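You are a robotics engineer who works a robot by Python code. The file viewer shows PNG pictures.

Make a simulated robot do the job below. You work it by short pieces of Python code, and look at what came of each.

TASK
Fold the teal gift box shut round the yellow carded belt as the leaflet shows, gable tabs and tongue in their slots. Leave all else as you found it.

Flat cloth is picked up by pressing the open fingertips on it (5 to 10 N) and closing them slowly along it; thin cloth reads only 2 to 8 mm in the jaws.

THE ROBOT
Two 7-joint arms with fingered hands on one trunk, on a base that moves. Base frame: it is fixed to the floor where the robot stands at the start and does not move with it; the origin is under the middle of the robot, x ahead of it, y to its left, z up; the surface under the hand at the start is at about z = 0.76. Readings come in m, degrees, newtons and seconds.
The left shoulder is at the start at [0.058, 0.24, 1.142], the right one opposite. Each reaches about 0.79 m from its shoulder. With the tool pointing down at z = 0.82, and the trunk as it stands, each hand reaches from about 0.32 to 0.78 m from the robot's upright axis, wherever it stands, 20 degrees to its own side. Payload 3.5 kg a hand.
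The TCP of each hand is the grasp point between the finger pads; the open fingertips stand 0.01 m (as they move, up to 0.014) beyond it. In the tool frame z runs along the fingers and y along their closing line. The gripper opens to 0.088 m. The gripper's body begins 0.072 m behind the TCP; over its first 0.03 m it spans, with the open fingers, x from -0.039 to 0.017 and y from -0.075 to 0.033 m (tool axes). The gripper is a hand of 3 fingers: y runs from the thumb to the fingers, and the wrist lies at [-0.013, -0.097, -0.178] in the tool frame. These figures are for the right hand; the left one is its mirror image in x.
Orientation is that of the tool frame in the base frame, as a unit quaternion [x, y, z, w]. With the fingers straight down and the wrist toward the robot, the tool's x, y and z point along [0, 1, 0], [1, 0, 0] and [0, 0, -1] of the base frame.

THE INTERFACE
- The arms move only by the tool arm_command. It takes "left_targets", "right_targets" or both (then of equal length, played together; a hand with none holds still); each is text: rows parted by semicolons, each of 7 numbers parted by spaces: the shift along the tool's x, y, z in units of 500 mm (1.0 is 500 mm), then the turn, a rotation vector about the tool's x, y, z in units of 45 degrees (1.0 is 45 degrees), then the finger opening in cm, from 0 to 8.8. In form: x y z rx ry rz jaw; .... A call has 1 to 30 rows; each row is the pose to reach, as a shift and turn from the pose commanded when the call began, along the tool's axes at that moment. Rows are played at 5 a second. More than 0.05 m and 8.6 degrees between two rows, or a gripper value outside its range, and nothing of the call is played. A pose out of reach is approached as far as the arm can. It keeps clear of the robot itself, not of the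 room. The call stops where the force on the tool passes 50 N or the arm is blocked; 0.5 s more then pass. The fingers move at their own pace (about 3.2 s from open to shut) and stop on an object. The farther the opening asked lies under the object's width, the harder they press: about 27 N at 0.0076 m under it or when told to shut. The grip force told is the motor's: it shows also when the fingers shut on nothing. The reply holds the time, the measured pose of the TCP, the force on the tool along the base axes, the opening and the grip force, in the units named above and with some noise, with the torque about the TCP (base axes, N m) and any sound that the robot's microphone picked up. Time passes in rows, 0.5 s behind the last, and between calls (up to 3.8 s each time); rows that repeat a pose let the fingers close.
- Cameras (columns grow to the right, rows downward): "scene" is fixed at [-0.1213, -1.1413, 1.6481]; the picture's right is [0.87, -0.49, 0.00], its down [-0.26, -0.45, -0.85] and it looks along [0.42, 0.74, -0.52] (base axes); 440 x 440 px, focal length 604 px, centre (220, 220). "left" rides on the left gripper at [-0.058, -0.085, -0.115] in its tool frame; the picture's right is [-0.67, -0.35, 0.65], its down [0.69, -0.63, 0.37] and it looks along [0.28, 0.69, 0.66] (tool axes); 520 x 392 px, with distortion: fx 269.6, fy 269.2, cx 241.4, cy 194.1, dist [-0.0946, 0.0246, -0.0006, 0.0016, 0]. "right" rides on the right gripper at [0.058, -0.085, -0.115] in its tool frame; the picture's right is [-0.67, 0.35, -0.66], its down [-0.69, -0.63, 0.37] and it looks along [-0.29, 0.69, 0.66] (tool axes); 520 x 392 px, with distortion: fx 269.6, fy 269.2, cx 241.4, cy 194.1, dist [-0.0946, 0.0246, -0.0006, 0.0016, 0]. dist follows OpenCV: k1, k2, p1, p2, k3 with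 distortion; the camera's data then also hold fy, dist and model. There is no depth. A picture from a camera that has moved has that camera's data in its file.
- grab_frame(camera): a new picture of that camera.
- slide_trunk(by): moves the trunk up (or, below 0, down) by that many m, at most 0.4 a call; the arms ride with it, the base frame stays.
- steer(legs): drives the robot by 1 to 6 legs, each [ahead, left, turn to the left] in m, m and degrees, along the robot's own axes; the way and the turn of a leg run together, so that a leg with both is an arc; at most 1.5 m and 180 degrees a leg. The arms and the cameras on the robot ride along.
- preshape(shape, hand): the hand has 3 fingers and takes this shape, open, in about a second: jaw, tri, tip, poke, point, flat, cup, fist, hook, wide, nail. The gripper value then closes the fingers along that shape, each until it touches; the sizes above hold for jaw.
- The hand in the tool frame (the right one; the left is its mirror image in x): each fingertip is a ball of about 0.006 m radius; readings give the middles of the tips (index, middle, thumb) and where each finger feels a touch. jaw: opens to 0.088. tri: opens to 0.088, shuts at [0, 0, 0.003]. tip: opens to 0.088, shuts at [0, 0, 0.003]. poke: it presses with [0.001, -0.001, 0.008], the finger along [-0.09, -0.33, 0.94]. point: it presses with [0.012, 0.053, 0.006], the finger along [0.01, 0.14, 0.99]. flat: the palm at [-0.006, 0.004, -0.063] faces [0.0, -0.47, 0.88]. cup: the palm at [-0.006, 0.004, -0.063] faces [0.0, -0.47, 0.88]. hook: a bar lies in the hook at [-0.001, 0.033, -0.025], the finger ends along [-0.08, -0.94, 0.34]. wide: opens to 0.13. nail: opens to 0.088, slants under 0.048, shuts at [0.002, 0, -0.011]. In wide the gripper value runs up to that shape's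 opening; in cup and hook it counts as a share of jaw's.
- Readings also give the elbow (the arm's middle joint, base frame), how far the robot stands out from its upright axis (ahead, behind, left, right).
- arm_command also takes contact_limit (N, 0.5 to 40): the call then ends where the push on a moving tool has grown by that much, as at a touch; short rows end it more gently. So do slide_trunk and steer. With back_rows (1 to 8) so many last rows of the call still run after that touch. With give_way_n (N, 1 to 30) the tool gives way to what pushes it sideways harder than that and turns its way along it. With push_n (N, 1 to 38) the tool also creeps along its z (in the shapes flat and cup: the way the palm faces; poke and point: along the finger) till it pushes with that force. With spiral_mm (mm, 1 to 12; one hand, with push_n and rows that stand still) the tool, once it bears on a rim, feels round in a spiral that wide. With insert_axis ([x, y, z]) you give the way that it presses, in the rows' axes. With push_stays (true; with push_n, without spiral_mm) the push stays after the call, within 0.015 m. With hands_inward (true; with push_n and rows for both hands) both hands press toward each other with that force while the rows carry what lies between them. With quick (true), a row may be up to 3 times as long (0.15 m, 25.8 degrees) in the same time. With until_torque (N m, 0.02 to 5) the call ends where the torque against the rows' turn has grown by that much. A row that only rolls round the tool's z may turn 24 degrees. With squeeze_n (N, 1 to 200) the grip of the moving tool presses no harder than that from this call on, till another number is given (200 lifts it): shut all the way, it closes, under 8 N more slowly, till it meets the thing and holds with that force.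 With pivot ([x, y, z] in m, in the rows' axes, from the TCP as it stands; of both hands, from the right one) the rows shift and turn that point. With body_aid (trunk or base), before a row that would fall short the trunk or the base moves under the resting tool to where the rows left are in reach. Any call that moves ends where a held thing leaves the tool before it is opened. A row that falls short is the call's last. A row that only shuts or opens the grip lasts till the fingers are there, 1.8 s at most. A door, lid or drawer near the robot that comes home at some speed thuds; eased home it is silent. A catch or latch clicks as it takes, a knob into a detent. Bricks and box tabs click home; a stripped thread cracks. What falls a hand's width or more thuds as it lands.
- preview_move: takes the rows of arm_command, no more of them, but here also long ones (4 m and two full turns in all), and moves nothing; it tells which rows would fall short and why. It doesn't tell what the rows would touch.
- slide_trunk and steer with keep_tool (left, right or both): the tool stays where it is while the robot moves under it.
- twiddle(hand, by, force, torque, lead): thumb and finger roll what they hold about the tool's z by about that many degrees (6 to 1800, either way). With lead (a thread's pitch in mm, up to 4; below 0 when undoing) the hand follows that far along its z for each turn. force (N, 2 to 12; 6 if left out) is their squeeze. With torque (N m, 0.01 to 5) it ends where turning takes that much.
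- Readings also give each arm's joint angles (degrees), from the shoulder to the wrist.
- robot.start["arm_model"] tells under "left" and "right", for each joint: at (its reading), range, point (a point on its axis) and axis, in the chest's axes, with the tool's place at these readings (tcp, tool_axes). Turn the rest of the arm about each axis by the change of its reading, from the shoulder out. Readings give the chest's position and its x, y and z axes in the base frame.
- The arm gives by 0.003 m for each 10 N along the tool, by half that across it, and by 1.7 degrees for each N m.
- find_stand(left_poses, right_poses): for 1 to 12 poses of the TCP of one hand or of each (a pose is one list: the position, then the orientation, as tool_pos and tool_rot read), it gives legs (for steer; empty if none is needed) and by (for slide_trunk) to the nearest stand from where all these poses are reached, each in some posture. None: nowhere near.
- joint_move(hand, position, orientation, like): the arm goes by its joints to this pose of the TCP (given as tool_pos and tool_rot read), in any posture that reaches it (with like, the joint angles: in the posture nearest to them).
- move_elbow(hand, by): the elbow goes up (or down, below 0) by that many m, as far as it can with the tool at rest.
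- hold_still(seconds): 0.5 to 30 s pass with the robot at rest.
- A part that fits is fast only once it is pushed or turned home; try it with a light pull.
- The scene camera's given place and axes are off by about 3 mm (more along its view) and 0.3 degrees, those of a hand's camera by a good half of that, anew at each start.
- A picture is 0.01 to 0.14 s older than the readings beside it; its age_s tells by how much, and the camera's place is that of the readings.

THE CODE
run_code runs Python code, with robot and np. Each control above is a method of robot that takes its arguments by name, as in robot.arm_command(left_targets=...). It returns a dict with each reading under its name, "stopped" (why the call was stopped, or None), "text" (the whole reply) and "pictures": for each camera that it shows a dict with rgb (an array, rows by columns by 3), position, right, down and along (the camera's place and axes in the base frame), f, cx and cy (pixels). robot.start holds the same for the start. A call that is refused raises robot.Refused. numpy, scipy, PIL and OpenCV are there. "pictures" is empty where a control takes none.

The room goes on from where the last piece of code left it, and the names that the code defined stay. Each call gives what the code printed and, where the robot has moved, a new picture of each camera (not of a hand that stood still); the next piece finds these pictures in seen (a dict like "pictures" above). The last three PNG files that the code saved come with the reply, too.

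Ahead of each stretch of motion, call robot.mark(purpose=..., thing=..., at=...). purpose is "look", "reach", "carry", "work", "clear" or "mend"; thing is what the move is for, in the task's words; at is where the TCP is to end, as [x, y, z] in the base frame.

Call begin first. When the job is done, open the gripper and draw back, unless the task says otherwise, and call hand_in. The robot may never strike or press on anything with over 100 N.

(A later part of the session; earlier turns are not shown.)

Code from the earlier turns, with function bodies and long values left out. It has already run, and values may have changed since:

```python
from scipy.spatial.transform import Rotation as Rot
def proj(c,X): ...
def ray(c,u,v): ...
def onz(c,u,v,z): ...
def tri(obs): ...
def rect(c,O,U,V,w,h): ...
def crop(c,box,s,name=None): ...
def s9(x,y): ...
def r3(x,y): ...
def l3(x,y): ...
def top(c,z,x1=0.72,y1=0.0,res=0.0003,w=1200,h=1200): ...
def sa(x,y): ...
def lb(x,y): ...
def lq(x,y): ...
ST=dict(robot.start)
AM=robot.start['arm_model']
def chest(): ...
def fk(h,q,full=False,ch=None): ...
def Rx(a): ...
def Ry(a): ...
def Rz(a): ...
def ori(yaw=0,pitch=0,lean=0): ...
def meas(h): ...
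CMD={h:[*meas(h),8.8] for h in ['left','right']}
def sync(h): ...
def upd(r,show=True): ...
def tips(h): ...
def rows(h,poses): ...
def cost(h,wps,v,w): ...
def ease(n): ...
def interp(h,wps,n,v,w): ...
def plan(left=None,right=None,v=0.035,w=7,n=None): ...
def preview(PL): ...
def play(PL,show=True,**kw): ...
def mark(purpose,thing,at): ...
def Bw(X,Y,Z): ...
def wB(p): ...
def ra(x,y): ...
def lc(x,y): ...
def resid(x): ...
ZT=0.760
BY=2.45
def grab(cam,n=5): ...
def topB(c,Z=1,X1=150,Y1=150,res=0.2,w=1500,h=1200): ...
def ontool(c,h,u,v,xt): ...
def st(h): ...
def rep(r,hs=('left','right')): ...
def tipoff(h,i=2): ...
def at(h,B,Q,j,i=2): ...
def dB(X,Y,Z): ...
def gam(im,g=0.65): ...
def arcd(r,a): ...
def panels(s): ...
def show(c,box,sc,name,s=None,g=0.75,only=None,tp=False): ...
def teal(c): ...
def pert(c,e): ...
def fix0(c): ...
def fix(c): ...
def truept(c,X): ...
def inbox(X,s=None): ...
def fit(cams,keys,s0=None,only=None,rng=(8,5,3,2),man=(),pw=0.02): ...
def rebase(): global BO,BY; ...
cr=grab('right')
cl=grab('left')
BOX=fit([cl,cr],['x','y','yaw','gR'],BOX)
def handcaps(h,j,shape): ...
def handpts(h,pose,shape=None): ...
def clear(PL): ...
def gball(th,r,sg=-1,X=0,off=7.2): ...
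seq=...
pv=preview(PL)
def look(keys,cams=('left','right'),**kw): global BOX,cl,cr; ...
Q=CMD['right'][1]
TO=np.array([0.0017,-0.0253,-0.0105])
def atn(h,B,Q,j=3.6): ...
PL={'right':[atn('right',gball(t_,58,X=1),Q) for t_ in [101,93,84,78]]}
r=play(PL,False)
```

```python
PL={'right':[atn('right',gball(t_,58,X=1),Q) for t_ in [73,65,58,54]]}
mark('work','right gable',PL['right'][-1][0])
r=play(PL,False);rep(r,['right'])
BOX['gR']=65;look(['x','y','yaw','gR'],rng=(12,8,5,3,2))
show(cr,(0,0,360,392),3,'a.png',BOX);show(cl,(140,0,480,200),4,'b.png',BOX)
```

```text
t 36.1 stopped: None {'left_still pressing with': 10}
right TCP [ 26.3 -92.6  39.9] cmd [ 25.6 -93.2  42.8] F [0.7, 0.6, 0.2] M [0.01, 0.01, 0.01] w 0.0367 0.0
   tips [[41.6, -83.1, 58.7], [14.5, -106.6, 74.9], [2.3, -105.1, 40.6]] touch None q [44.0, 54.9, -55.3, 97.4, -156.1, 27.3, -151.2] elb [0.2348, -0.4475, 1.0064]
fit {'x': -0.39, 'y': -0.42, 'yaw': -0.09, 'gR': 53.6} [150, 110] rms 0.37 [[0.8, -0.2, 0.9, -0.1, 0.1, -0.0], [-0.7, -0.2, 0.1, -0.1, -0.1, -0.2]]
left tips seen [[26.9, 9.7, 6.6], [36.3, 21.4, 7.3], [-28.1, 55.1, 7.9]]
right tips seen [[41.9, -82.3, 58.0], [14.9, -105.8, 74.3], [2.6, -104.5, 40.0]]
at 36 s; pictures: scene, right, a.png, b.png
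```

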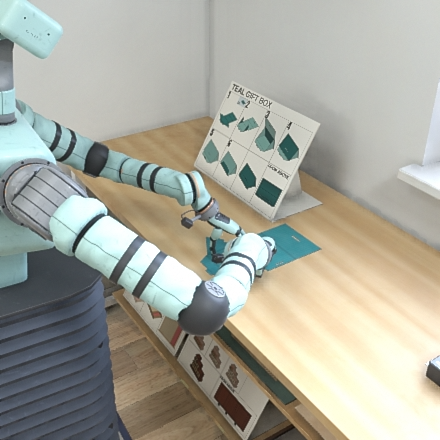

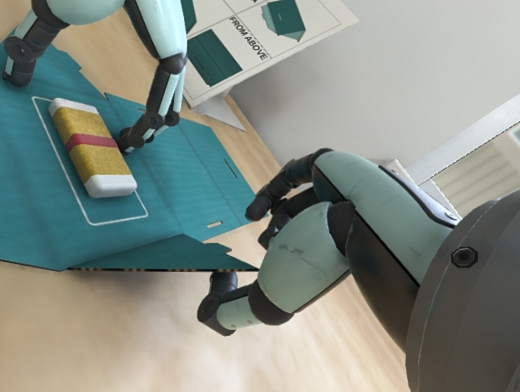

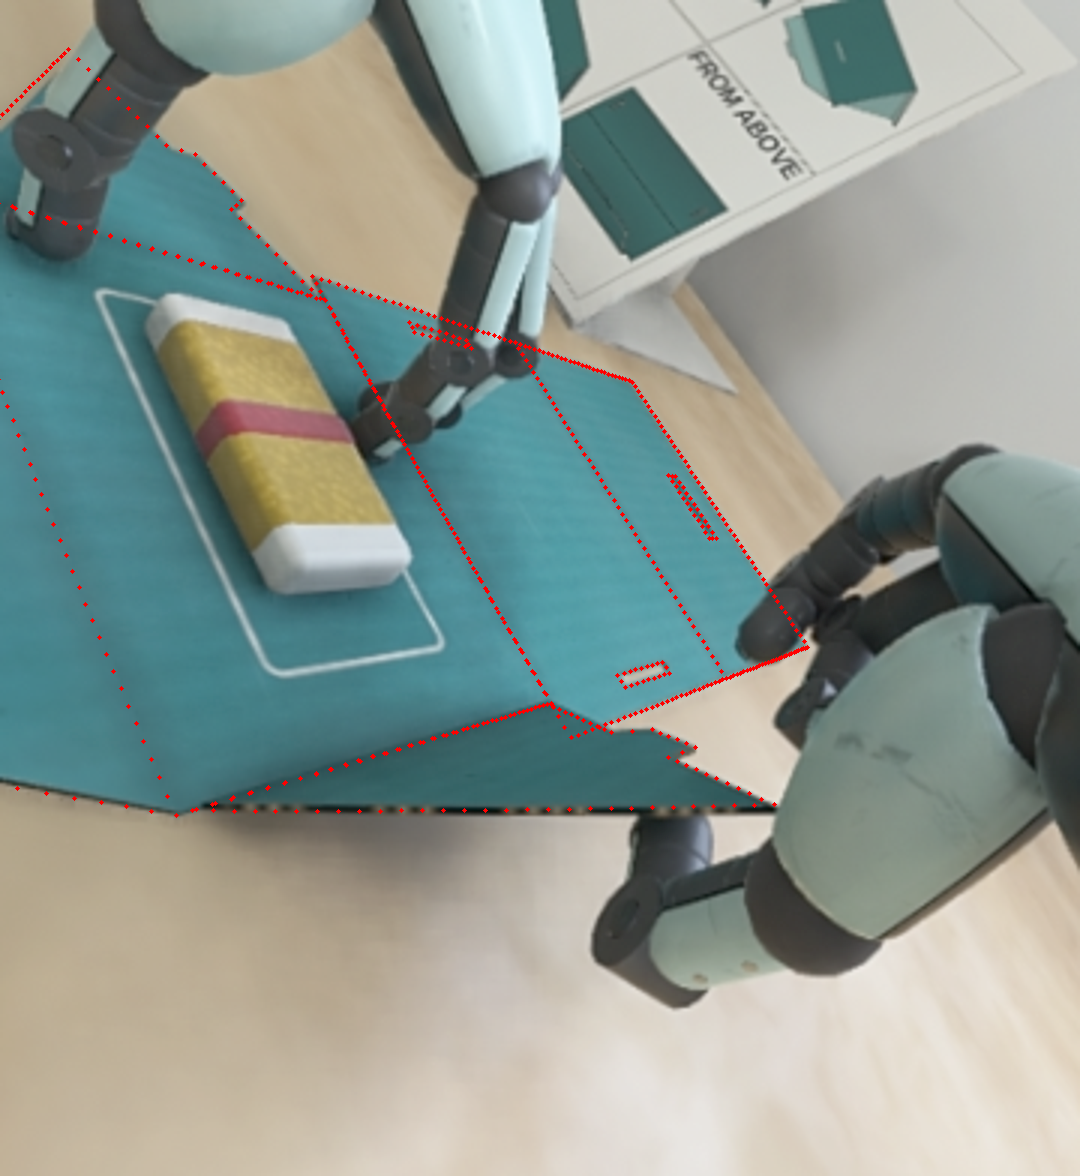

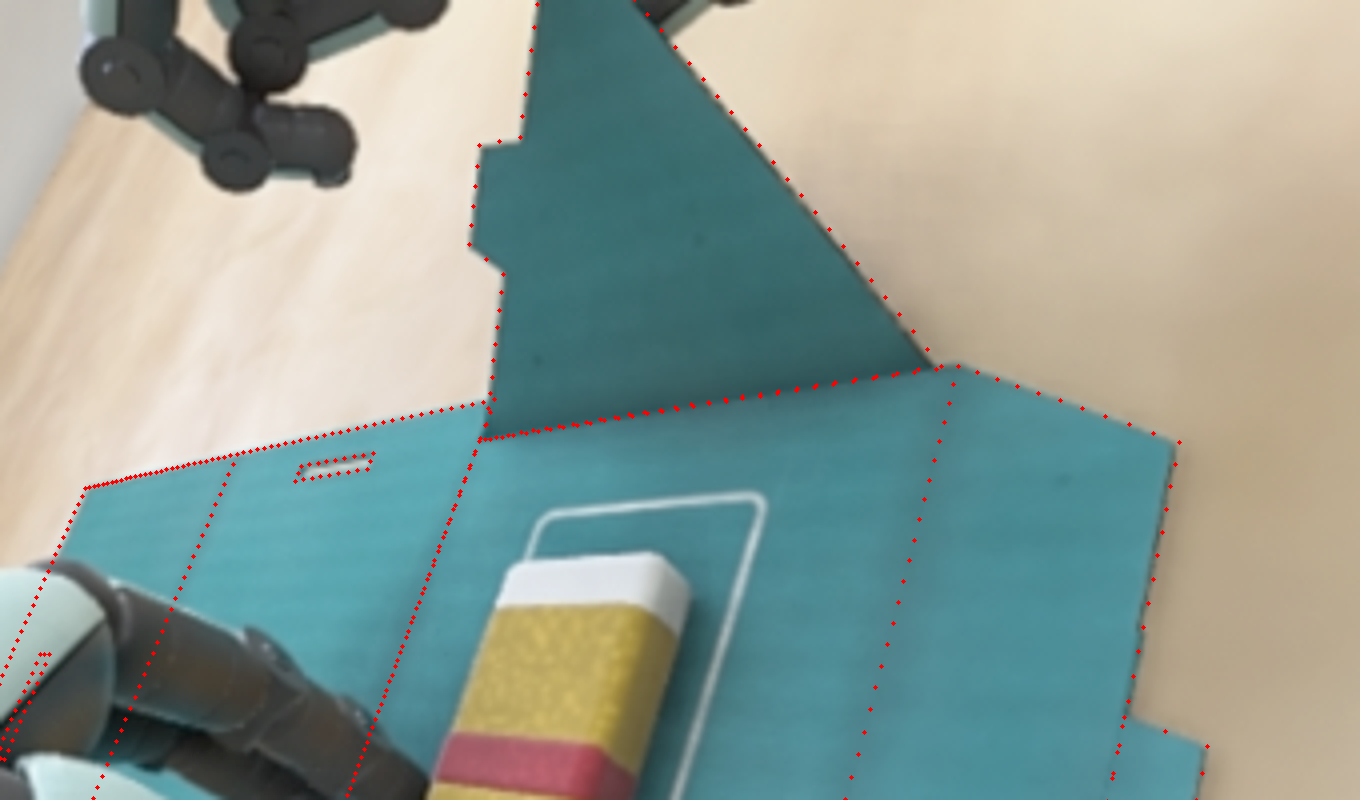

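```python
def ik(h,p,Q,q0,lim=True,it=60):
    q=np.array(q0,float);rg=np.array(AM[h]['range']);ch=chest()
    for _ in range(it):
        pp,RR,Pj,Ax=fk(h,q,True,ch)
        e=np.r_[p-pp,0.3*Rot.from_matrix(Q@RR.T).as_rotvec()]
        if np.linalg.norm(e)<2e-4: break
        J=np.r_[np.cross(Ax,pp-Pj).T,0.3*Ax.T];free=np.ones(7,bool)
        for _ in range(3):
            Jf=J*free;dq=np.degrees(Jf.T@np.linalg.solve(Jf@Jf.T+1e-4*np.eye(6),e))
            bad=((q<=rg[:,0])&(dq<0))|((q>=rg[:,1])&(dq>0))
            if not bad.any(): break
            free&=~bad
        q=np.clip(q+dq*min(1,15/np.abs(dq).max()),rg[:,0],rg[:,1])
    return q,np.linalg.norm(e),Pj[3]
def postures(h,p,Q,n=60,k=6):
    rg=np.array(AM[h]['range']);rs=np.random.RandomState(0);out=[]
    for i in range(n):
        q,e,el=ik(h,p,Q,rs.uniform(rg[:,0],rg[:,1])*0.8)
        if e<1e-3: out.append((np.minimum(q-rg[:,0],rg[:,1]-q).min(),q,el))
    out.sort(key=lambda t:-t[0]);res=[]
    for m,q,el in out:
        if all(np.abs(q-q2).max()>20 for _,q2,_ in res): res.append((m,q,el))
    for m,q,el in res[:k]: print('  ',round(m),q.round(0).tolist(),el.round(2))
    return res
w=atn('right',gball(140,50,X=1),ori(BY+30,12))
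postures('right',w[0],w[1])
sq=[(60,58,20),(72,58,19),(86,58,18),(100,58,16),(112,56,14),(123,53,13),(132,51,12),(138,50,12),(140,50,12)]
PL={'right':[atn('right',gball(t_,r_,X=1,off=8.4),ori(BY+30,p_)) for t_,r_,p_ in sq]}
clear(PL);pv=preview(PL)
q=ST['right_joint angles']
for x_ in PL['right']:
    q,e,el=ik('right',x_[0],x_[1],q);print(q.round(0),round(e,4),el.round(2))
```

```text
51 [38.0, 30.0, -35.0, 93.0, 49.0, -59.0, 27.0] [ 0.24 -0.35  0.92]
   50 [53.0, 44.0, -61.0, 94.0, 45.0, -45.0, 50.0] [ 0.28 -0.4   1.  ]
   50 [70.0, 49.0, -86.0, 94.0, 34.0, -35.0, 73.0] [ 0.32 -0.39  1.07]
   30 [29.0, 7.0, -9.0, 93.0, 45.0, -75.0, 5.0] [ 0.19 -0.26  0.87]
   7 [106.0, 34.0, -140.0, 93.0, 152.0, 32.0, -36.0] [ 0.37 -0.28  1.2 ]
   6 [31.0, -17.0, 16.0, 93.0, 35.0, -84.0, -17.0] [ 0.18 -0.15  0.88]
hand-hand [73, 66, 55, 43, 31, 21, 14, 10, 8]
right table [41, 48, 52, 54, 50, 44, 38, 35, 34]
every row is in reach
right fingertips at the last pose, as now bent (base frame): [[0.577, -0.078, 0.809], [0.555, -0.103, 0.83], [0.537, -0.105, 0.798]]
[  46.   55.  -57.   97. -154.   29. -152.] 0.0 [ 0.24 -0.45  1.01]
[  48.   54.  -57.   98. -155.   32. -152.] 0.0 [ 0.25 -0.44  1.01]
[  49.   53.  -58.   99. -156.   36. -152.] 0.0 [ 0.26 -0.43  1.01]
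[  51.   51.  -59.   98. -157.   40. -152.] 0.0 [ 0.27 -0.42  1.01]
[  53.   49.  -61.   97. -157.   42. -153.] 0.0 [ 0.28 -0.42  1.01]
[  54.   47.  -61.   96. -157.   43. -153.] 0.0 [ 0.28 -0.41  1.01]
[  54.   46.  -62.   95. -157.   44. -153.] 0.0002 [ 0.28 -0.4   1.01]
[  54.   45.  -62.   94. -158.   44. -153.] 0.0 [ 0.28 -0.4   1.01]
[  54.   45.  -62.   94. -158.   44. -153.] 0.0 [ 0.28 -0.4   1.01]
at 36 s; pictures: scene
```

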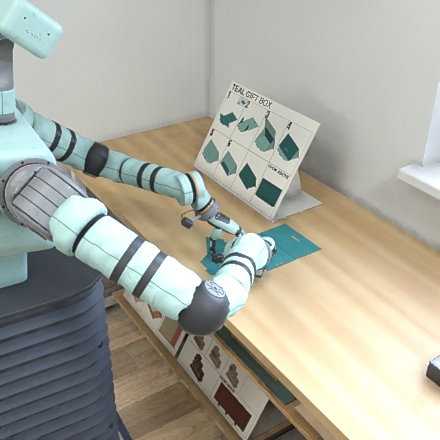

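```python
sq=[(60,58,20),(72,58,19),(86,58,18),(100,58,16),(112,56,14),(123,53,13),(131,51,12),(136,50,12),(138,50,12)]
PL={'right':[atn('right',gball(t_,r_,X=1,off=8.4),ori(BY+30-i*0.6,p_,-i*1.2)) for i,(t_,r_,p_) in enumerate(sq)]}
clear(PL);pv=preview(PL)
if 'every row' in pv['text']:
    mark('work','right gable',PL['right'][-1][0])
    r=play(PL,False);rep(r)
    BOX['gR']=138;look(['x','y','yaw'])
    show(cr,(0,0,360,392),3,'a.png',BOX);show(cl,(140,0,480,260),4,'b.png',BOX)
```

```text
hand-hand [73, 67, 57, 45, 34, 25, 19, 16, 15]
right table [41, 48, 52, 53, 50, 44, 39, 35, 34]
every row is in reach
right fingertips at the last pose, as now bent (base frame): [[0.58, -0.085, 0.809], [0.557, -0.11, 0.829], [0.537, -0.106, 0.799]]
t 38.2 stopped: None {'left_still pressing with': 10}
left TCP [ 0.8 34.5 11.8] cmd [ 1.  35.7 10.9] F [0.9, 0.4, 10.3] M [-0.05, 0.01, 0.09] w 0.0622 0.6
   tips [[26.6, 9.6, 8.0], [36.1, 21.3, 8.8], [-28.3, 55.2, 9.1]] touch [[-0.0074, 0.04, 0.0097], [0.0075, 0.0381, 0.0099], [-0.0042, -0.0402, 0.0092]] q [55.9, 19.1, -56.7, 81.9, 48.3, -71.1, 55.6] elb [0.3045, 0.2722, 0.9588]
right TCP [ 24.9 -23.3  33.1] cmd [ 25.7 -23.3  35.2] F [-0.1, -0.4, 0.2] M [-0.03, 0.0, 0.01] w 0.0359 0.0
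   tips [[44.5, -16.2, 48.8], [19.7, -39.3, 68.9], [1.9, -33.7, 38.9]] touch None q [51.4, 45.7, -58.9, 93.5, -152.5, 40.8, -148.6] elb [0.2768, -0.4025, 0.9994]
fit {'x': 0.78, 'y': -0.38, 'yaw': -0.1} [100, 85] rms 0.38 [[0.2, -0.0, 1.7, -0.1, 0.0, -0.0], [-1.1, 0.3, -0.5, -0.0, -0.0, -0.1]]
left tips seen [[26.8, 10.0, 6.6], [36.2, 21.7, 7.4], [-28.3, 55.3, 7.8]]
right tips seen [[42.6, -15.4, 48.2], [17.9, -38.6, 68.3], [0.0, -33.0, 38.3]]
at 38 s; pictures: scene, right, a.png, b.png
```

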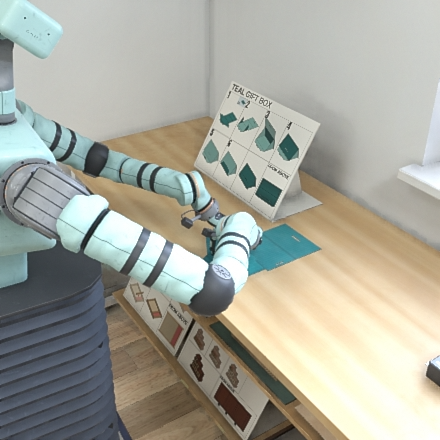

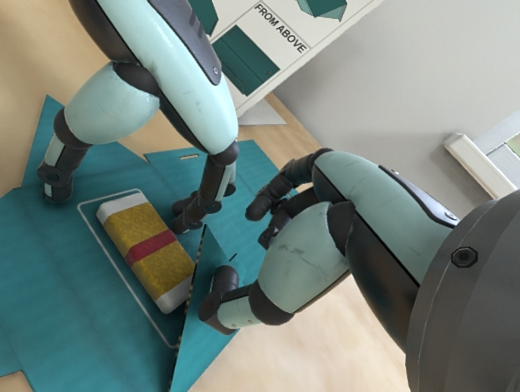

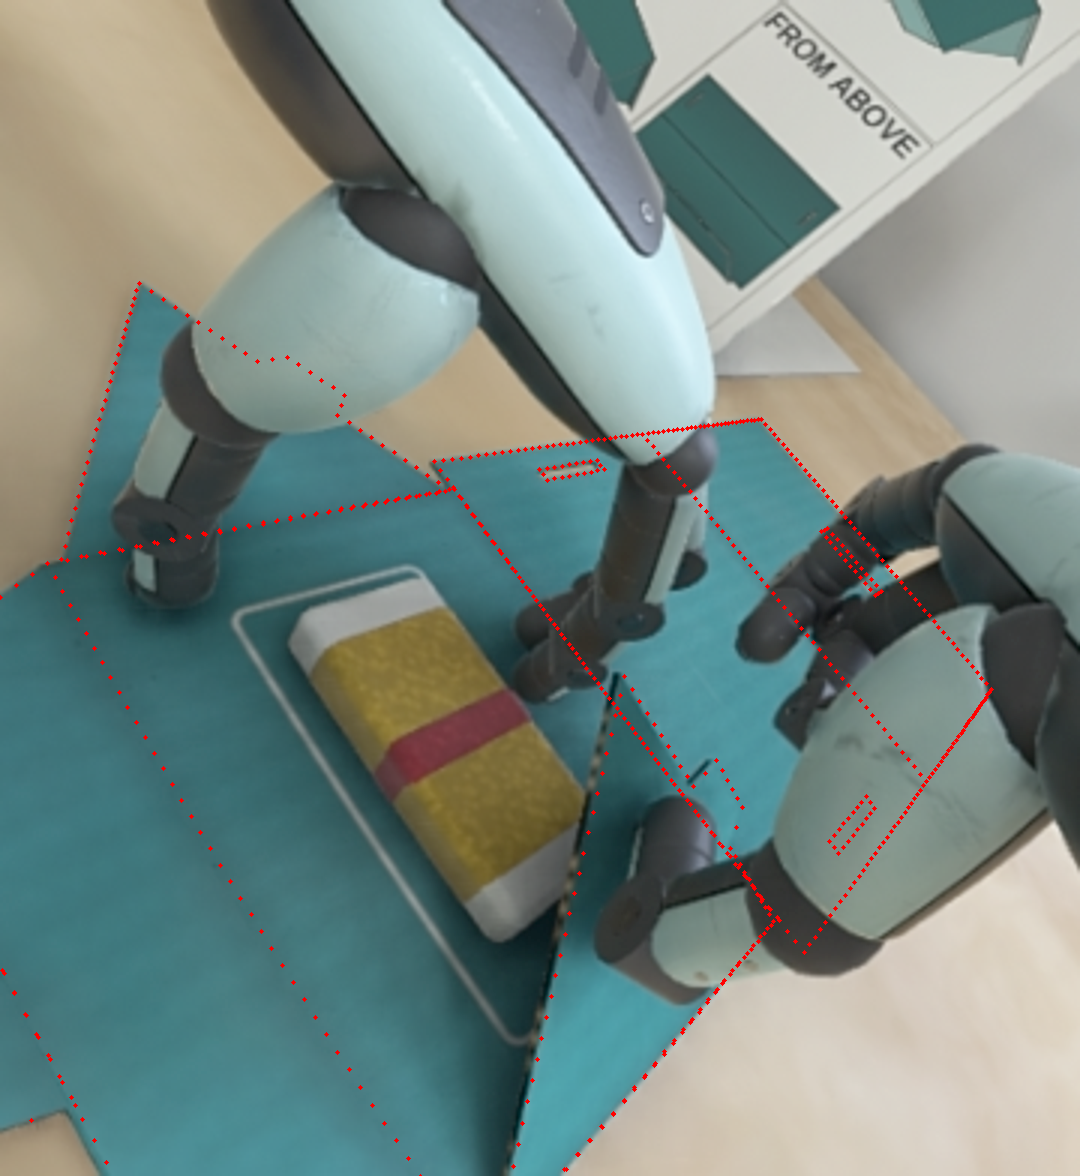

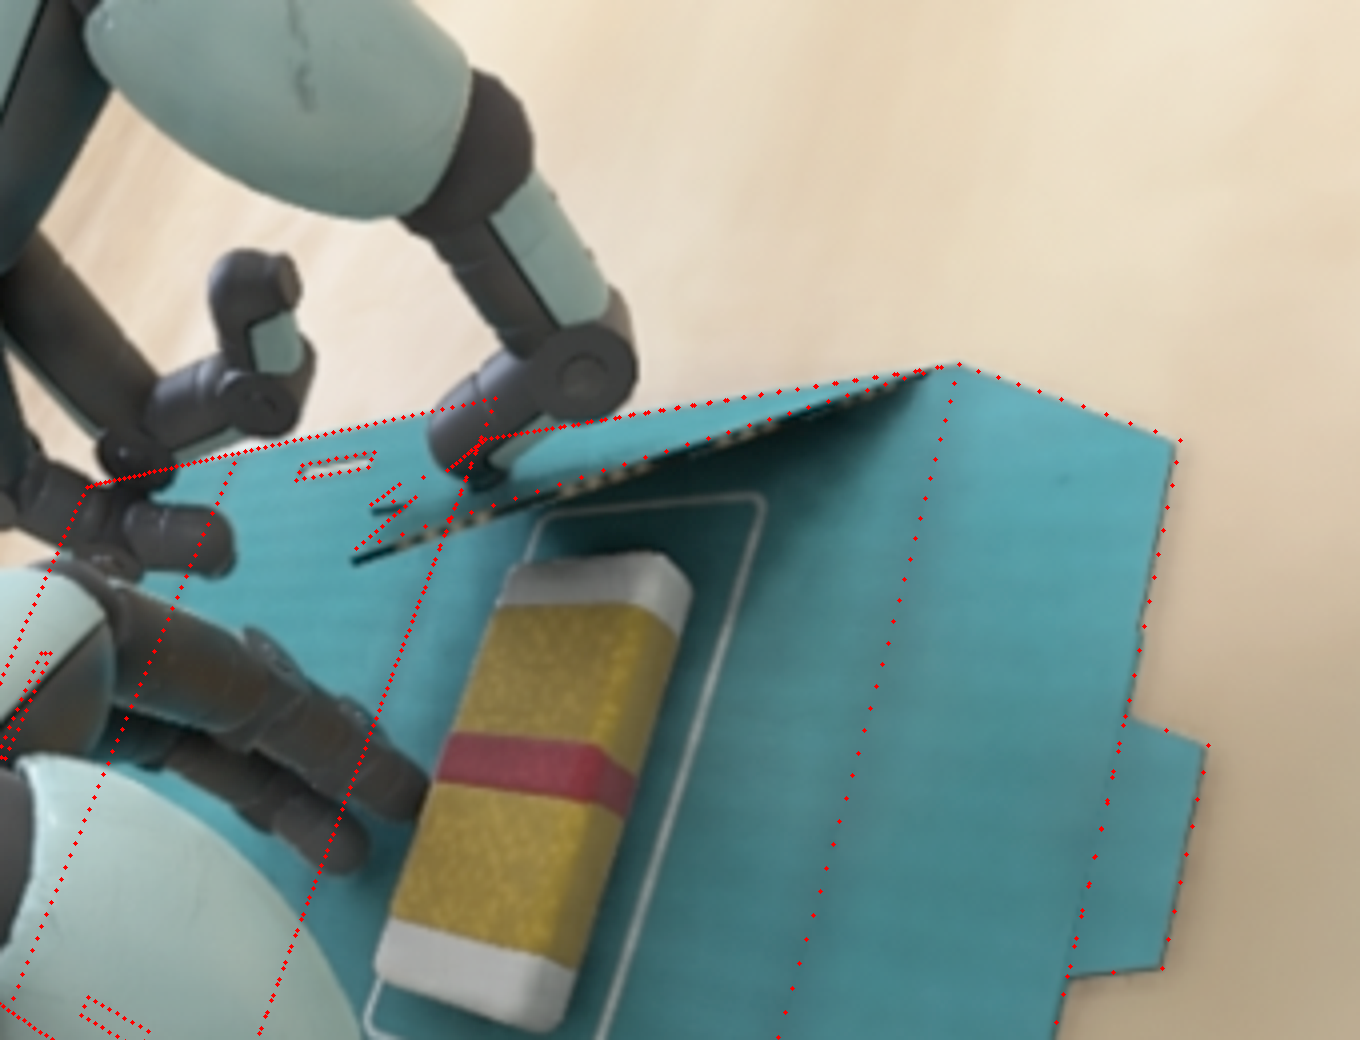

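```python
s_=fit([cl,cr],['x','y','yaw','gR'],BOX,man=[(cl,'gR',1,140+351/4-.5,563/4-.5),(cr,'gR',1,617/3-.5,673/3-.5)],rng=(2,))
Q=CMD['right'][1]
PL={'right':[atn('right',gball(t_,r_,X=1,off=8.4),Q) for t_,r_ in [(133,51),(122,54),(108,57),(94,58),(83,58),(78,58)]]}
mark('work','right gable',PL['right'][-1][0])
r=play(PL,False);rep(r,['right'])
BOX['gR']=82;look(['x','y','yaw','gR'],rng=(12,8,5,3,2))
show(cr,(0,0,360,392),3,'a.png',BOX);show(cl,(140,0,480,200),4,'b.png',BOX)
```

```text
fit {'x': 0.95, 'y': 0.11, 'yaw': -0.09, 'gR': 139.14} [99, 85] rms 0.46 [[0.4, 0.1, 1.8, -0.2, -0.0, 0.1], [-1.3, 0.4, -0.4, 0.1, -0.0, 0.0]]
t 39.9 stopped: None {'left_still pressing with': 10}
right TCP [ 25.2 -76.9  48.8] cmd [ 25.7 -75.1  50.5] F [0.1, 0.6, 0.0] M [0.02, -0.03, 0.0] w 0.0359 0.1
   tips [[44.8, -69.9, 64.5], [20.0, -93.0, 84.6], [2.1, -87.2, 54.6]] touch None q [50.7, 54.0, -57.7, 95.5, -141.3, 36.6, -154.9] elb [0.2602, -0.4372, 1.0223]
fit {'x': -0.04, 'y': -0.63, 'yaw': 0.0, 'gR': 74.76} [150, 115] rms 0.42 [[0.9, -0.6, 1.1, -0.2, 0.1, 0.0], [-1.1, -0.4, 0.2, -0.2, -0.0, -0.2]]
left tips seen [[26.7, 9.6, 6.5], [36.2, 21.3, 7.2], [-28.2, 55.1, 7.8]]
right tips seen [[44.3, -68.7, 63.6], [19.5, -91.7, 83.8], [1.6, -86.1, 53.8]]
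at 40 s; pictures: scene, right, a.png, b.png
```

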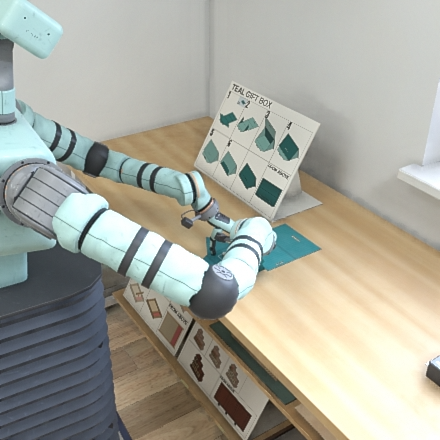

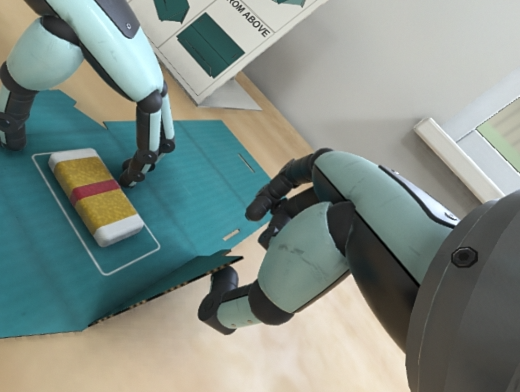

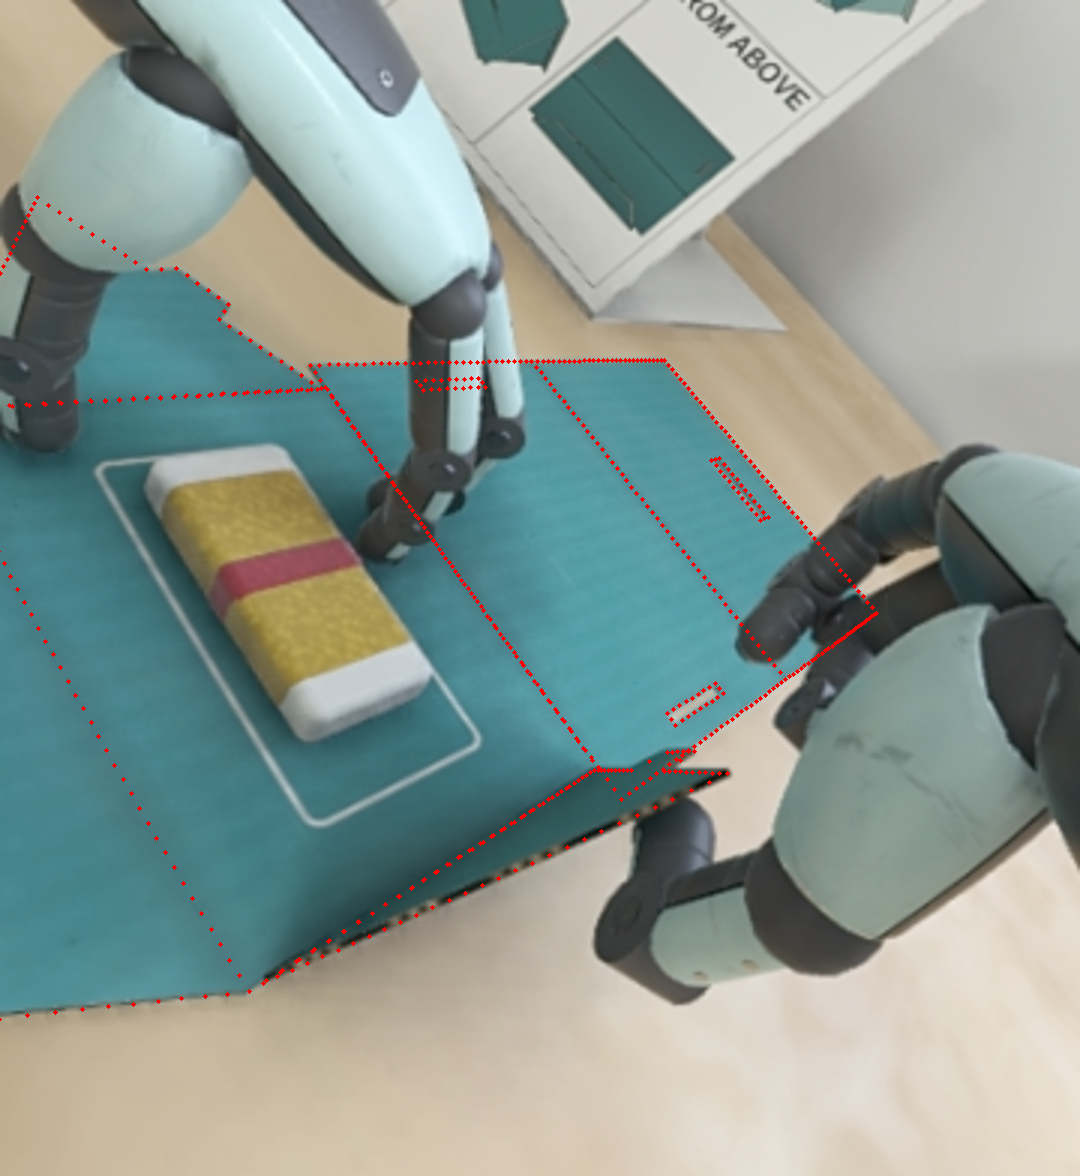

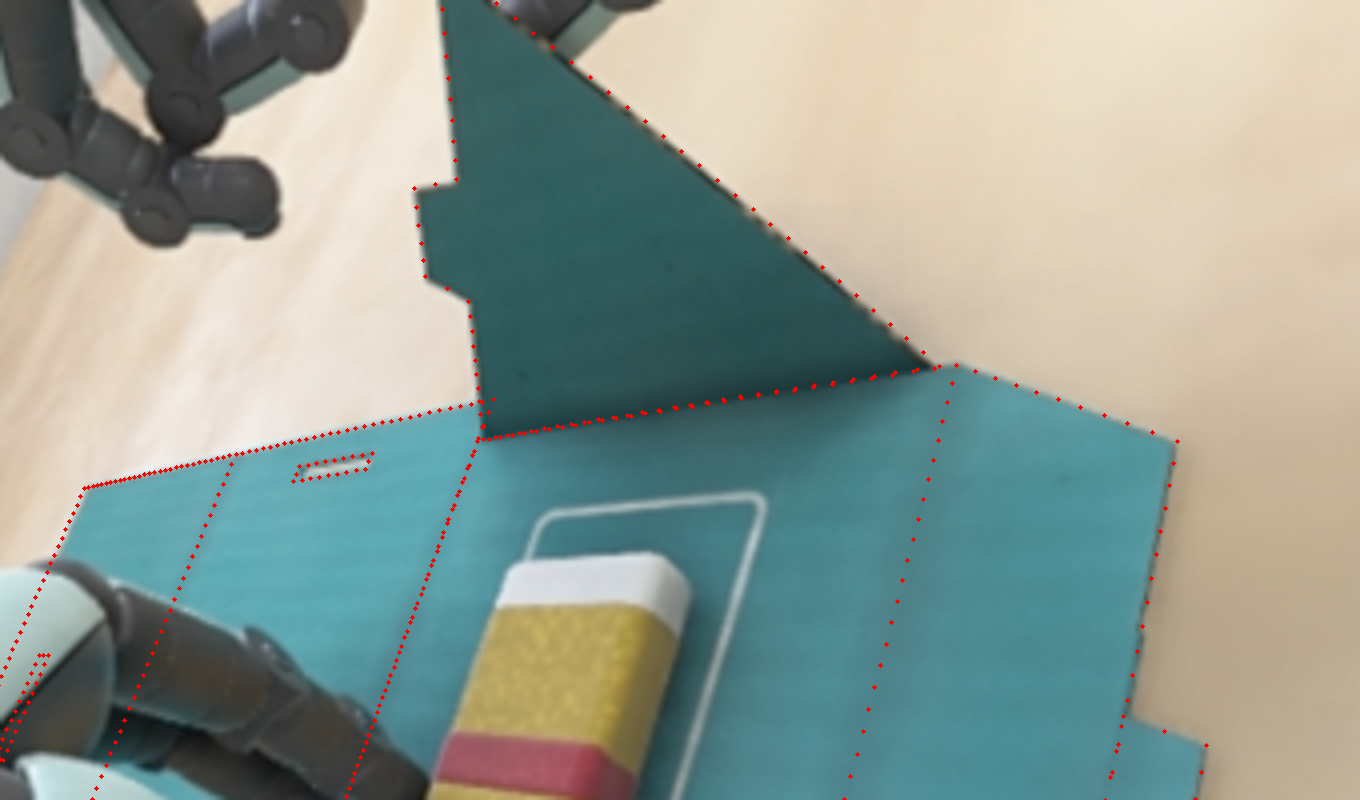

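```python
PL={'right':[atn('right',gball(t_,r_,X=1,off=8.4),Q) for t_,r_ in [(74,59),(67,62),(61,66),(58,68)]]}
mark('clear','right gable',PL['right'][-1][0])
r=play(PL,False);rep(r,['right'])
BOX['gR']=66;look(['x','y','yaw','gR'],rng=(12,8,5,3,2))
show(cr,(0,0,360,392),3,'a.png',BOX);show(cl,(140,0,480,200),4,'b.png',BOX)
```

```text
t 41.2 stopped: None {'left_still pressing with': 10}
right TCP [ 24.7 -98.5  46.8] cmd [ 25.7 -98.   48.7] F [-0.8, 1.1, 0.3] M [0.04, -0.03, -0.01] w 0.0359 0.1
   tips [[44.2, -91.5, 62.5], [19.5, -114.6, 82.6], [1.6, -108.9, 52.6]] touch None q [52.6, 57.6, -61.9, 94.6, -136.2, 31.1, -154.3] elb [0.2586, -0.4452, 1.0388]
fit {'x': -0.12, 'y': -0.97, 'yaw': -0.04, 'gR': 69.63} [151, 107] rms 0.42 [[0.9, -0.7, 1.2, -0.1, 0.1, 0.0], [-1.2, -0.5, 0.2, -0.2, -0.0, -0.3]]
left tips seen [[26.8, 9.6, 6.5], [36.3, 21.3, 7.2], [-28.1, 55.1, 7.8]]
right tips seen [[43.9, -89.8, 61.6], [19.2, -112.8, 81.9], [1.3, -107.3, 51.9]]
at 41 s; pictures: scene, right, a.png, b.png
```

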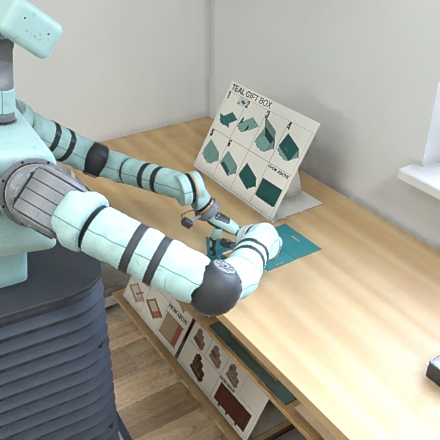

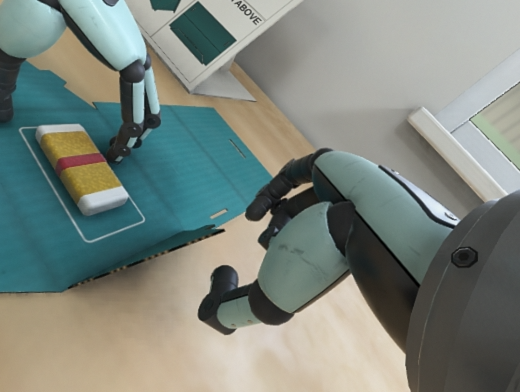

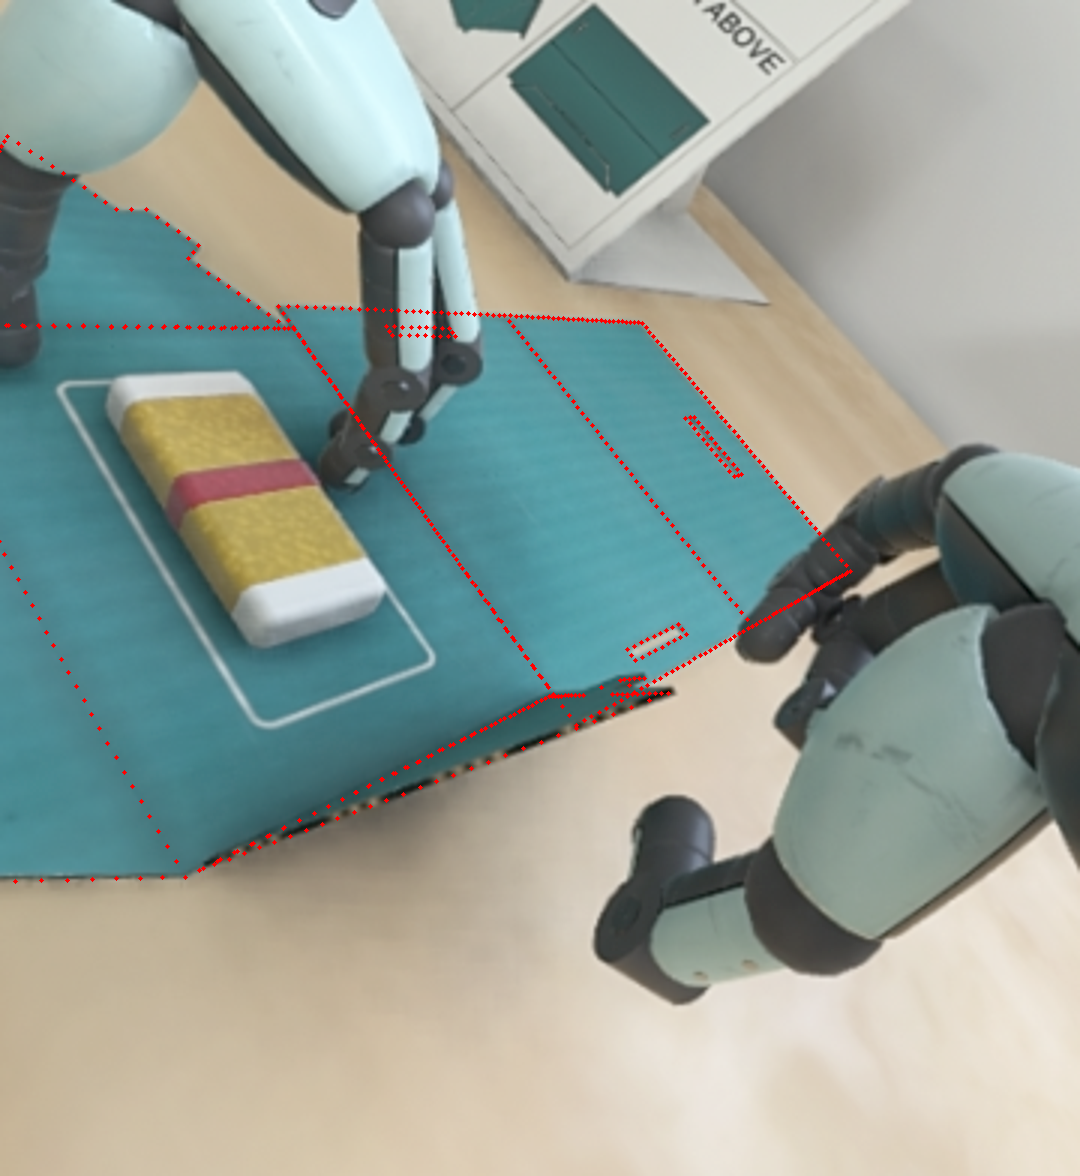

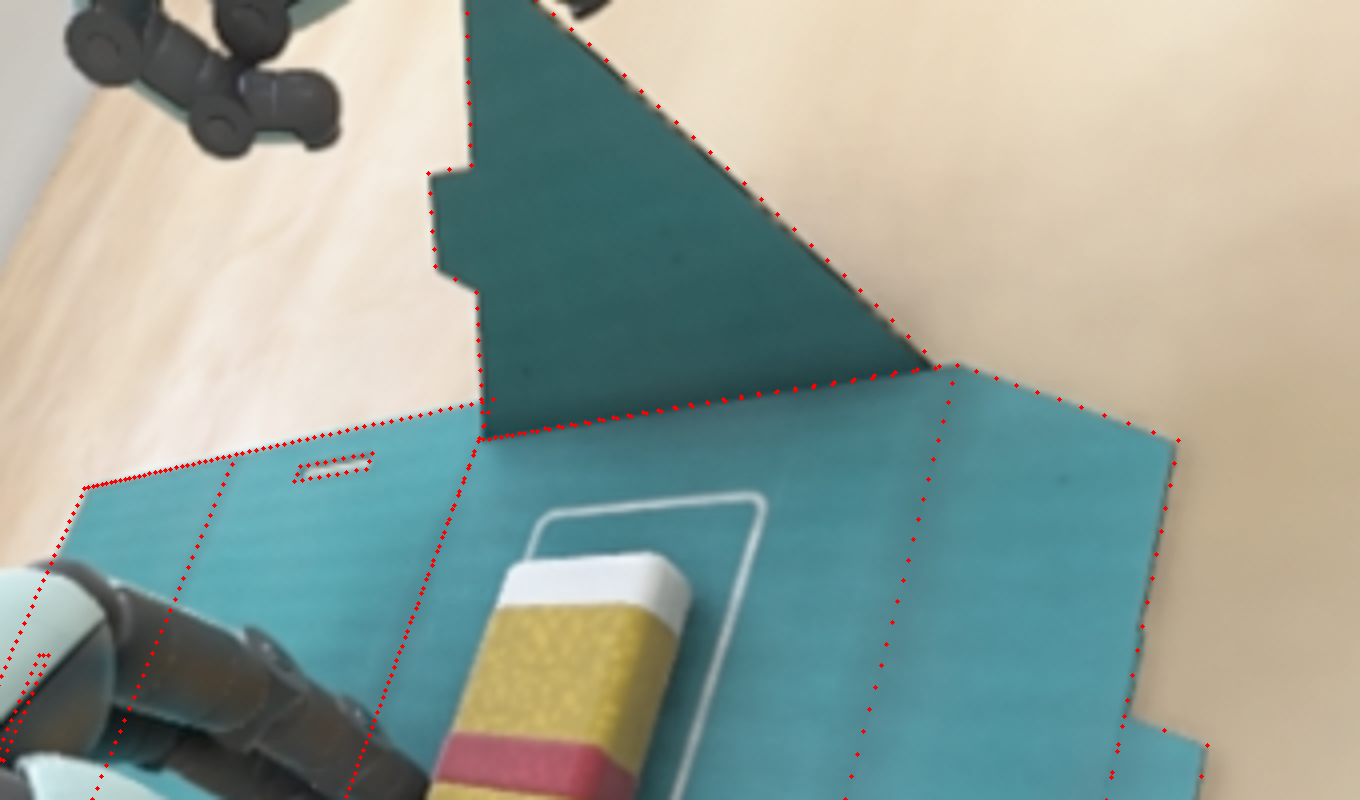

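```python
def frame(y,back):
    y=np.array(y,float);y/=np.linalg.norm(y);z=-np.array(back,float);z-=y*(z@y);z/=np.linalg.norm(z)
    return Rz(BY)@np.array([np.cross(y,z),y,z]).T
def follow(h,wps,q=None,start=None,verbose=False):
    q=np.array(ST[h+'_joint angles'] if q is None else q,float);old=CMD[h]
    if start is not None: CMD[h]=list(start)
    PL=plan(**{h:wps},v=0.01,w=3);CMD[h]=old;worst=0
    for x_ in PL[h]:
        q,e,el=ik(h,x_[0],x_[1],q);worst=max(worst,e)
    print(h,q.round(0).tolist(),'err',round(worst,4),el.round(2));return q
hold=(Bw(0,-33,12),ori(BY+33),6.4)
qh=follow('right',[hold])
F1=(Bw(-30,-60,18),frame((50,-24.5,21),(-0.4,-0.35,0.85)),4.7)
A_=(Bw(8,-72,45),frame((0.87,0.1,0.45),(0,-0.9,0.4)),6)
A2=(Bw(8,-72,45),frame((1,0.1,0.2),(0,-0.75,0.65)),6)
for w in (F1,A_,A2):
    follow('right',[w],qh,hold);postures('right',w[0],w[1],40,3)
print('left')
for w in [(Bw(8,72,45),frame((0.87,-0.1,0.45),(0,0.9,0.4)),6),(Bw(8,72,45),frame((1,-0.1,0.2),(0,0.75,0.65)),6),(Bw(120,58,0),ori(BY-90,8),3.6),(Bw(130,60,0),ori(BY-65,8),3.6)]:
    follow('left',[w]);postures('left',w[0],w[1],40,2)
```

```text
right [62.0, 47.0, -73.0, 92.0, -145.0, 48.0, -159.0] err 0.0001 [ 0.3  -0.39  1.04]
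right [2.0, 3.0, -3.0, 101.0, -164.0, 29.0, -172.0] err 0.0724 [ 0.05 -0.25  0.84]
   35 [11.0, 20.0, -28.0, 109.0, -5.0, -56.0, 89.0] [ 0.1  -0.33  0.86]
   35 [26.0, 39.0, -50.0, 109.0, -4.0, -67.0, 123.0] [ 0.17 -0.4   0.91]
   29 [6.0, 6.0, -16.0, 108.0, -3.0, -50.0, 66.0] [ 0.07 -0.26  0.84]
right [11.0, 51.0, -24.0, 92.0, -96.0, 13.0, -172.0] err 0.2463 [ 0.12 -0.49  0.98]
   64 [53.0, 49.0, -83.0, 66.0, 26.0, 54.0, 67.0] [ 0.27 -0.42  1.01]
   63 [36.0, 42.0, -47.0, 65.0, -18.0, 47.0, 95.0] [ 0.22 -0.41  0.95]
   55 [29.0, 32.0, -25.0, 65.0, -51.0, 52.0, 110.0] [ 0.2  -0.38  0.91]
right [34.0, 51.0, -43.0, 88.0, -93.0, 21.0, -172.0] err 0.0302 [ 0.23 -0.46  1.01]
   58 [52.0, 58.0, -73.0, 86.0, 7.0, 10.0, 107.0] [ 0.25 -0.45  1.03]
   58 [57.0, 59.0, -80.0, 86.0, 32.0, 12.0, 85.0] [ 0.26 -0.45  1.05]
   58 [27.0, 35.0, -21.0, 85.0, 97.0, -43.0, 11.0] [ 0.18 -0.39  0.91]
left
left [43.0, 34.0, -65.0, 77.0, 49.0, 24.0, 43.0] err 0.0001 [0.25 0.36 0.94]
   60 [52.0, 37.0, -80.0, 77.0, 67.0, 35.0, 31.0] [0.28 0.36 0.97]
   56 [41.0, 33.0, -61.0, 77.0, 42.0, 22.0, 49.0] [0.24 0.36 0.93]
left [32.0, 25.0, -38.0, 91.0, 39.0, -32.0, 64.0] err 0.0002 [0.21 0.33 0.9 ]
   52 [36.0, 30.0, -46.0, 92.0, 31.0, -28.0, 79.0] [0.23 0.35 0.92]
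   52 [44.0, 36.0, -58.0, 92.0, 15.0, -24.0, 104.0] [0.25 0.37 0.95]
left [77.0, 2.0, -37.0, 3.0, 118.0, -73.0, -74.0] err 0.0536 [0.34 0.19 1.03]
left [72.0, 6.0, -44.0, 17.0, 106.0, -50.0, -51.0] err 0.0162 [0.34 0.15 1.05]
at 41 s; pictures: none, as the robot has not moved
```

```python
def boxpts(s=None):
    out=[]
    for k,V in panels(s or BOX).items():
        if k[0]=='s': continue
        c=V.mean(0)
        for i in range(len(V)):
            A_,B_=V[i],V[(i+1)%len(V)];n=max(2,int(np.linalg.norm(B_-A_)/0.003))
            E_=A_+np.linspace(0,1,n)[:,None]*(B_-A_)
            for f in np.linspace(0.05,1,16): out+=[(k,x) for x in c+f*(E_-c)]
    return np.array([k for k,x in out]),np.array([x for k,x in out])
from scipy.spatial import cKDTree
def boxclear(h,poses,s=None,shape=None,skip=()):
    K,X=boxpts(s);m=~np.isin(K,list(skip));K,X=K[m],X[m];T=cKDTree(X);out=[]
    for x_ in poses:
        P_,R_=handpts(h,x_,shape);dd,ii=T.query(P_);k=np.argmin(dd-R_);out.append(f'{K[ii[k]]}/{k//7}:{1000*(dd-R_)[k]:.0f}')
    print(h,'box',out)
q0=np.array(ST['right_joint angles'])
for tgt in [(Bw(0,-55,105),ori(BY+33,0,-8)),(Bw(5,-70,100),ori(BY+33,0,-12))]:
    q1,e,el=ik('right',tgt[0],tgt[1],[q0[0],q0[1],q0[2],q0[3],q0[4]+180,-q0[5],q0[6]+180]);print(q1.round(0),e,el)
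    path=[(*fk('right',q0+f*(q1-q0)),3.6) for f in np.linspace(0,1,15)]
    print([wB(x_[0]).round(0).tolist() for x_ in path]);clear({'right':path});boxclear('right',path)
```

```text
[ 68.  58. -68.  99.  84. -50.  37.] 1.546227746069051e-05 [ 0.29823606 -0.42926703  1.09194749]
[[23.0, -97.0, 50.0], [16.0, -59.0, 77.0], [17.0, -30.0, 112.0], [25.0, -14.0, 150.0], [41.0, -10.0, 185.0], [62.0, -18.0, 212.0], [83.0, -33.0, 227.0], [102.0, -53.0, 230.0], [114.0, -72.0, 219.0], [118.0, -88.0, 199.0], [112.0, -97.0, 173.0], [95.0, -97.0, 146.0], [69.0, -89.0, 124.0], [36.0, -75.0, 109.0], [-0.0, -55.0, 105.0]]
hand-hand [85, 64, 54, 58, 76, 102, 108, 110, 110, 111, 109, 101, 90, 70, 49]
right table [49, 76, 109, 134, 149, 155, 160, 165, 168, 164, 149, 145, 124, 111, 108]
right box ['gR/0:14', 'gR/0:20', 'gR/6:59', 'gR/9:81', 'gR/9:91', 'gR/9:98', 'gR/9:104', 'gR/9:109', 'gR/9:114', 'gR/9:117', 'gR/11:111', 'gR/11:106', 'gR/1:74', 'gR/0:44', 'gR/0:48']
[ 69.  59. -71.  95.  94. -45.  28.] 9.220849484555717e-07 [ 0.29579433 -0.43421943  1.09917697]
[[23.0, -97.0, 50.0], [16.0, -62.0, 74.0], [17.0, -35.0, 107.0], [26.0, -21.0, 142.0], [43.0, -19.0, 176.0], [65.0, -27.0, 201.0], [87.0, -45.0, 214.0], [106.0, -66.0, 215.0], [119.0, -87.0, 203.0], [122.0, -105.0, 182.0], [114.0, -114.0, 157.0], [97.0, -115.0, 132.0], [71.0, -107.0, 111.0], [39.0, -91.0, 100.0], [5.0, -70.0, 100.0]]
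hand-hand [85, 67, 56, 63, 79, 100, 110, 111, 112, 113, 112, 105, 95, 81, 61]
right table [49, 74, 104, 127, 140, 145, 149, 152, 153, 149, 142, 130, 112, 102, 103]
right box ['gR/0:14', 'gR/0:17', 'gR/6:53', 'gR/9:76', 'gR/9:83', 'gR/9:89', 'gR/9:94', 'gR/9:98', 'gR/9:101', 'gR/9:103', 'gR/9:104', 'gR/2:103', 'gR/0:73', 'gR/0:40', 'gR/0:37']
at 41 s; pictures: none, as the robot has not moved
```

```python
p,Q,j=CMD['right']
tgt=(Bw(0,-52,100),ori(BY+33,0,-8))
mark('reach','teal gift box floor',tgt[0])
r=play(plan(right=[(p+dB(0,0,35),Q,6.4)],v=0.015),False)
q0=np.array(ST['right_joint angles'])
q1,e,el=ik('right',tgt[0],tgt[1],[q0[0],q0[1]-8,q0[2],q0[3],q0[4]+180,-q0[5],q0[6]+180]);print(q1.round(0),e,el)
path=[(*fk('right',q0+f*(q1-q0)),6.4) for f in np.linspace(0,1,25)]
clear({'right':path});boxclear('right',path)
r=upd(robot.joint_move(hand='right',position=tgt[0].tolist(),orientation=Rot.from_matrix(tgt[1]).as_quat().tolist(),like=q1.tolist()),False)
CMD['right']=[tgt[0],tgt[1],6.4];rep(r)
look(['x','y','yaw','gR'])
```

```text
[ 66.  56. -67.  98.  83. -52.  37.] 5.426674744436726e-06 [ 0.29770083 -0.42689611  1.08311255]
hand-hand [90, 72, 61, 58, 48, 48, 61, 81, 98, 106, 114, 113, 113, 112, 112, 111, 111, 110, 109, 103, 94, 81, 66, 51, 36]
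right table [70, 83, 101, 123, 139, 155, 170, 175, 177, 180, 181, 183, 184, 185, 185, 180, 166, 157, 152, 141, 122, 107, 96, 91, 90]
right box ['gR/0:17', 'gR/0:23', 'gR/0:51', 'gR/6:77', 'gR/7:94', 'gR/9:105', 'gR/9:109', 'gR/9:113', 'gR/9:117', 'gR/9:120', 'gR/9:122', 'gR/9:124', 'gR/9:126', 'gR/9:128', 'gR/9:129', 'gR/9:129', 'gR/11:127', 'gR/11:116', 'gR/11:109', 'gR/2:107', 'gR/0:86', 'gR/0:58', 'gR/0:32', 'gR/0:22', 'gR/0:40']
t 46.2 stopped: None {'left_still pressing with': 10}
left TCP [ 0.9 34.5 11.8] cmd [ 1.  35.7 10.9] F [0.7, 0.9, 9.8] M [-0.01, 0.01, 0.09] w 0.0627 0.5
   tips [[26.7, 9.6, 8.0], [36.2, 21.3, 8.8], [-28.2, 55.1, 9.1]] touch [[-0.0077, 0.0402, 0.0102], [0.0076, 0.0376, 0.0103], [-0.0043, -0.0399, 0.0088]] q [56.0, 19.2, -56.6, 82.2, 48.4, -71.4, 55.7] elb [0.3045, 0.2718, 0.9608]
right TCP [ -1.3 -51.8  99. ] cmd [ -0. -52. 100.] F [-0.1, -0.4, 0.5] M [-0.01, -0.02, 0.0] w 0.063 0.0
   tips [[30.8, -30.8, 100.9], [2.2, -63.2, 136.7], [-33.2, -72.9, 102.3]] touch None q [66.1, 56.9, -65.8, 99.6, 82.7, -52.4, 38.6] elb [0.2989, -0.4315, 1.0841]
fit {'x': -0.11, 'y': -0.26, 'yaw': -0.17, 'gR': 70.44} [153, 134] rms 0.39 [[0.6, 0.0, 1.1, -0.1, 0.1, 0.1], [-0.6, -0.1, 0.1, -0.1, -0.2, -0.1]]
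left tips seen [[26.9, 9.8, 6.6], [36.4, 21.5, 7.4], [-28.1, 55.2, 7.9]]
right tips seen [[30.3, -30.2, 100.0], [1.9, -62.6, 136.0], [-33.6, -72.5, 101.7]]
at 46 s; pictures: scene, right
```

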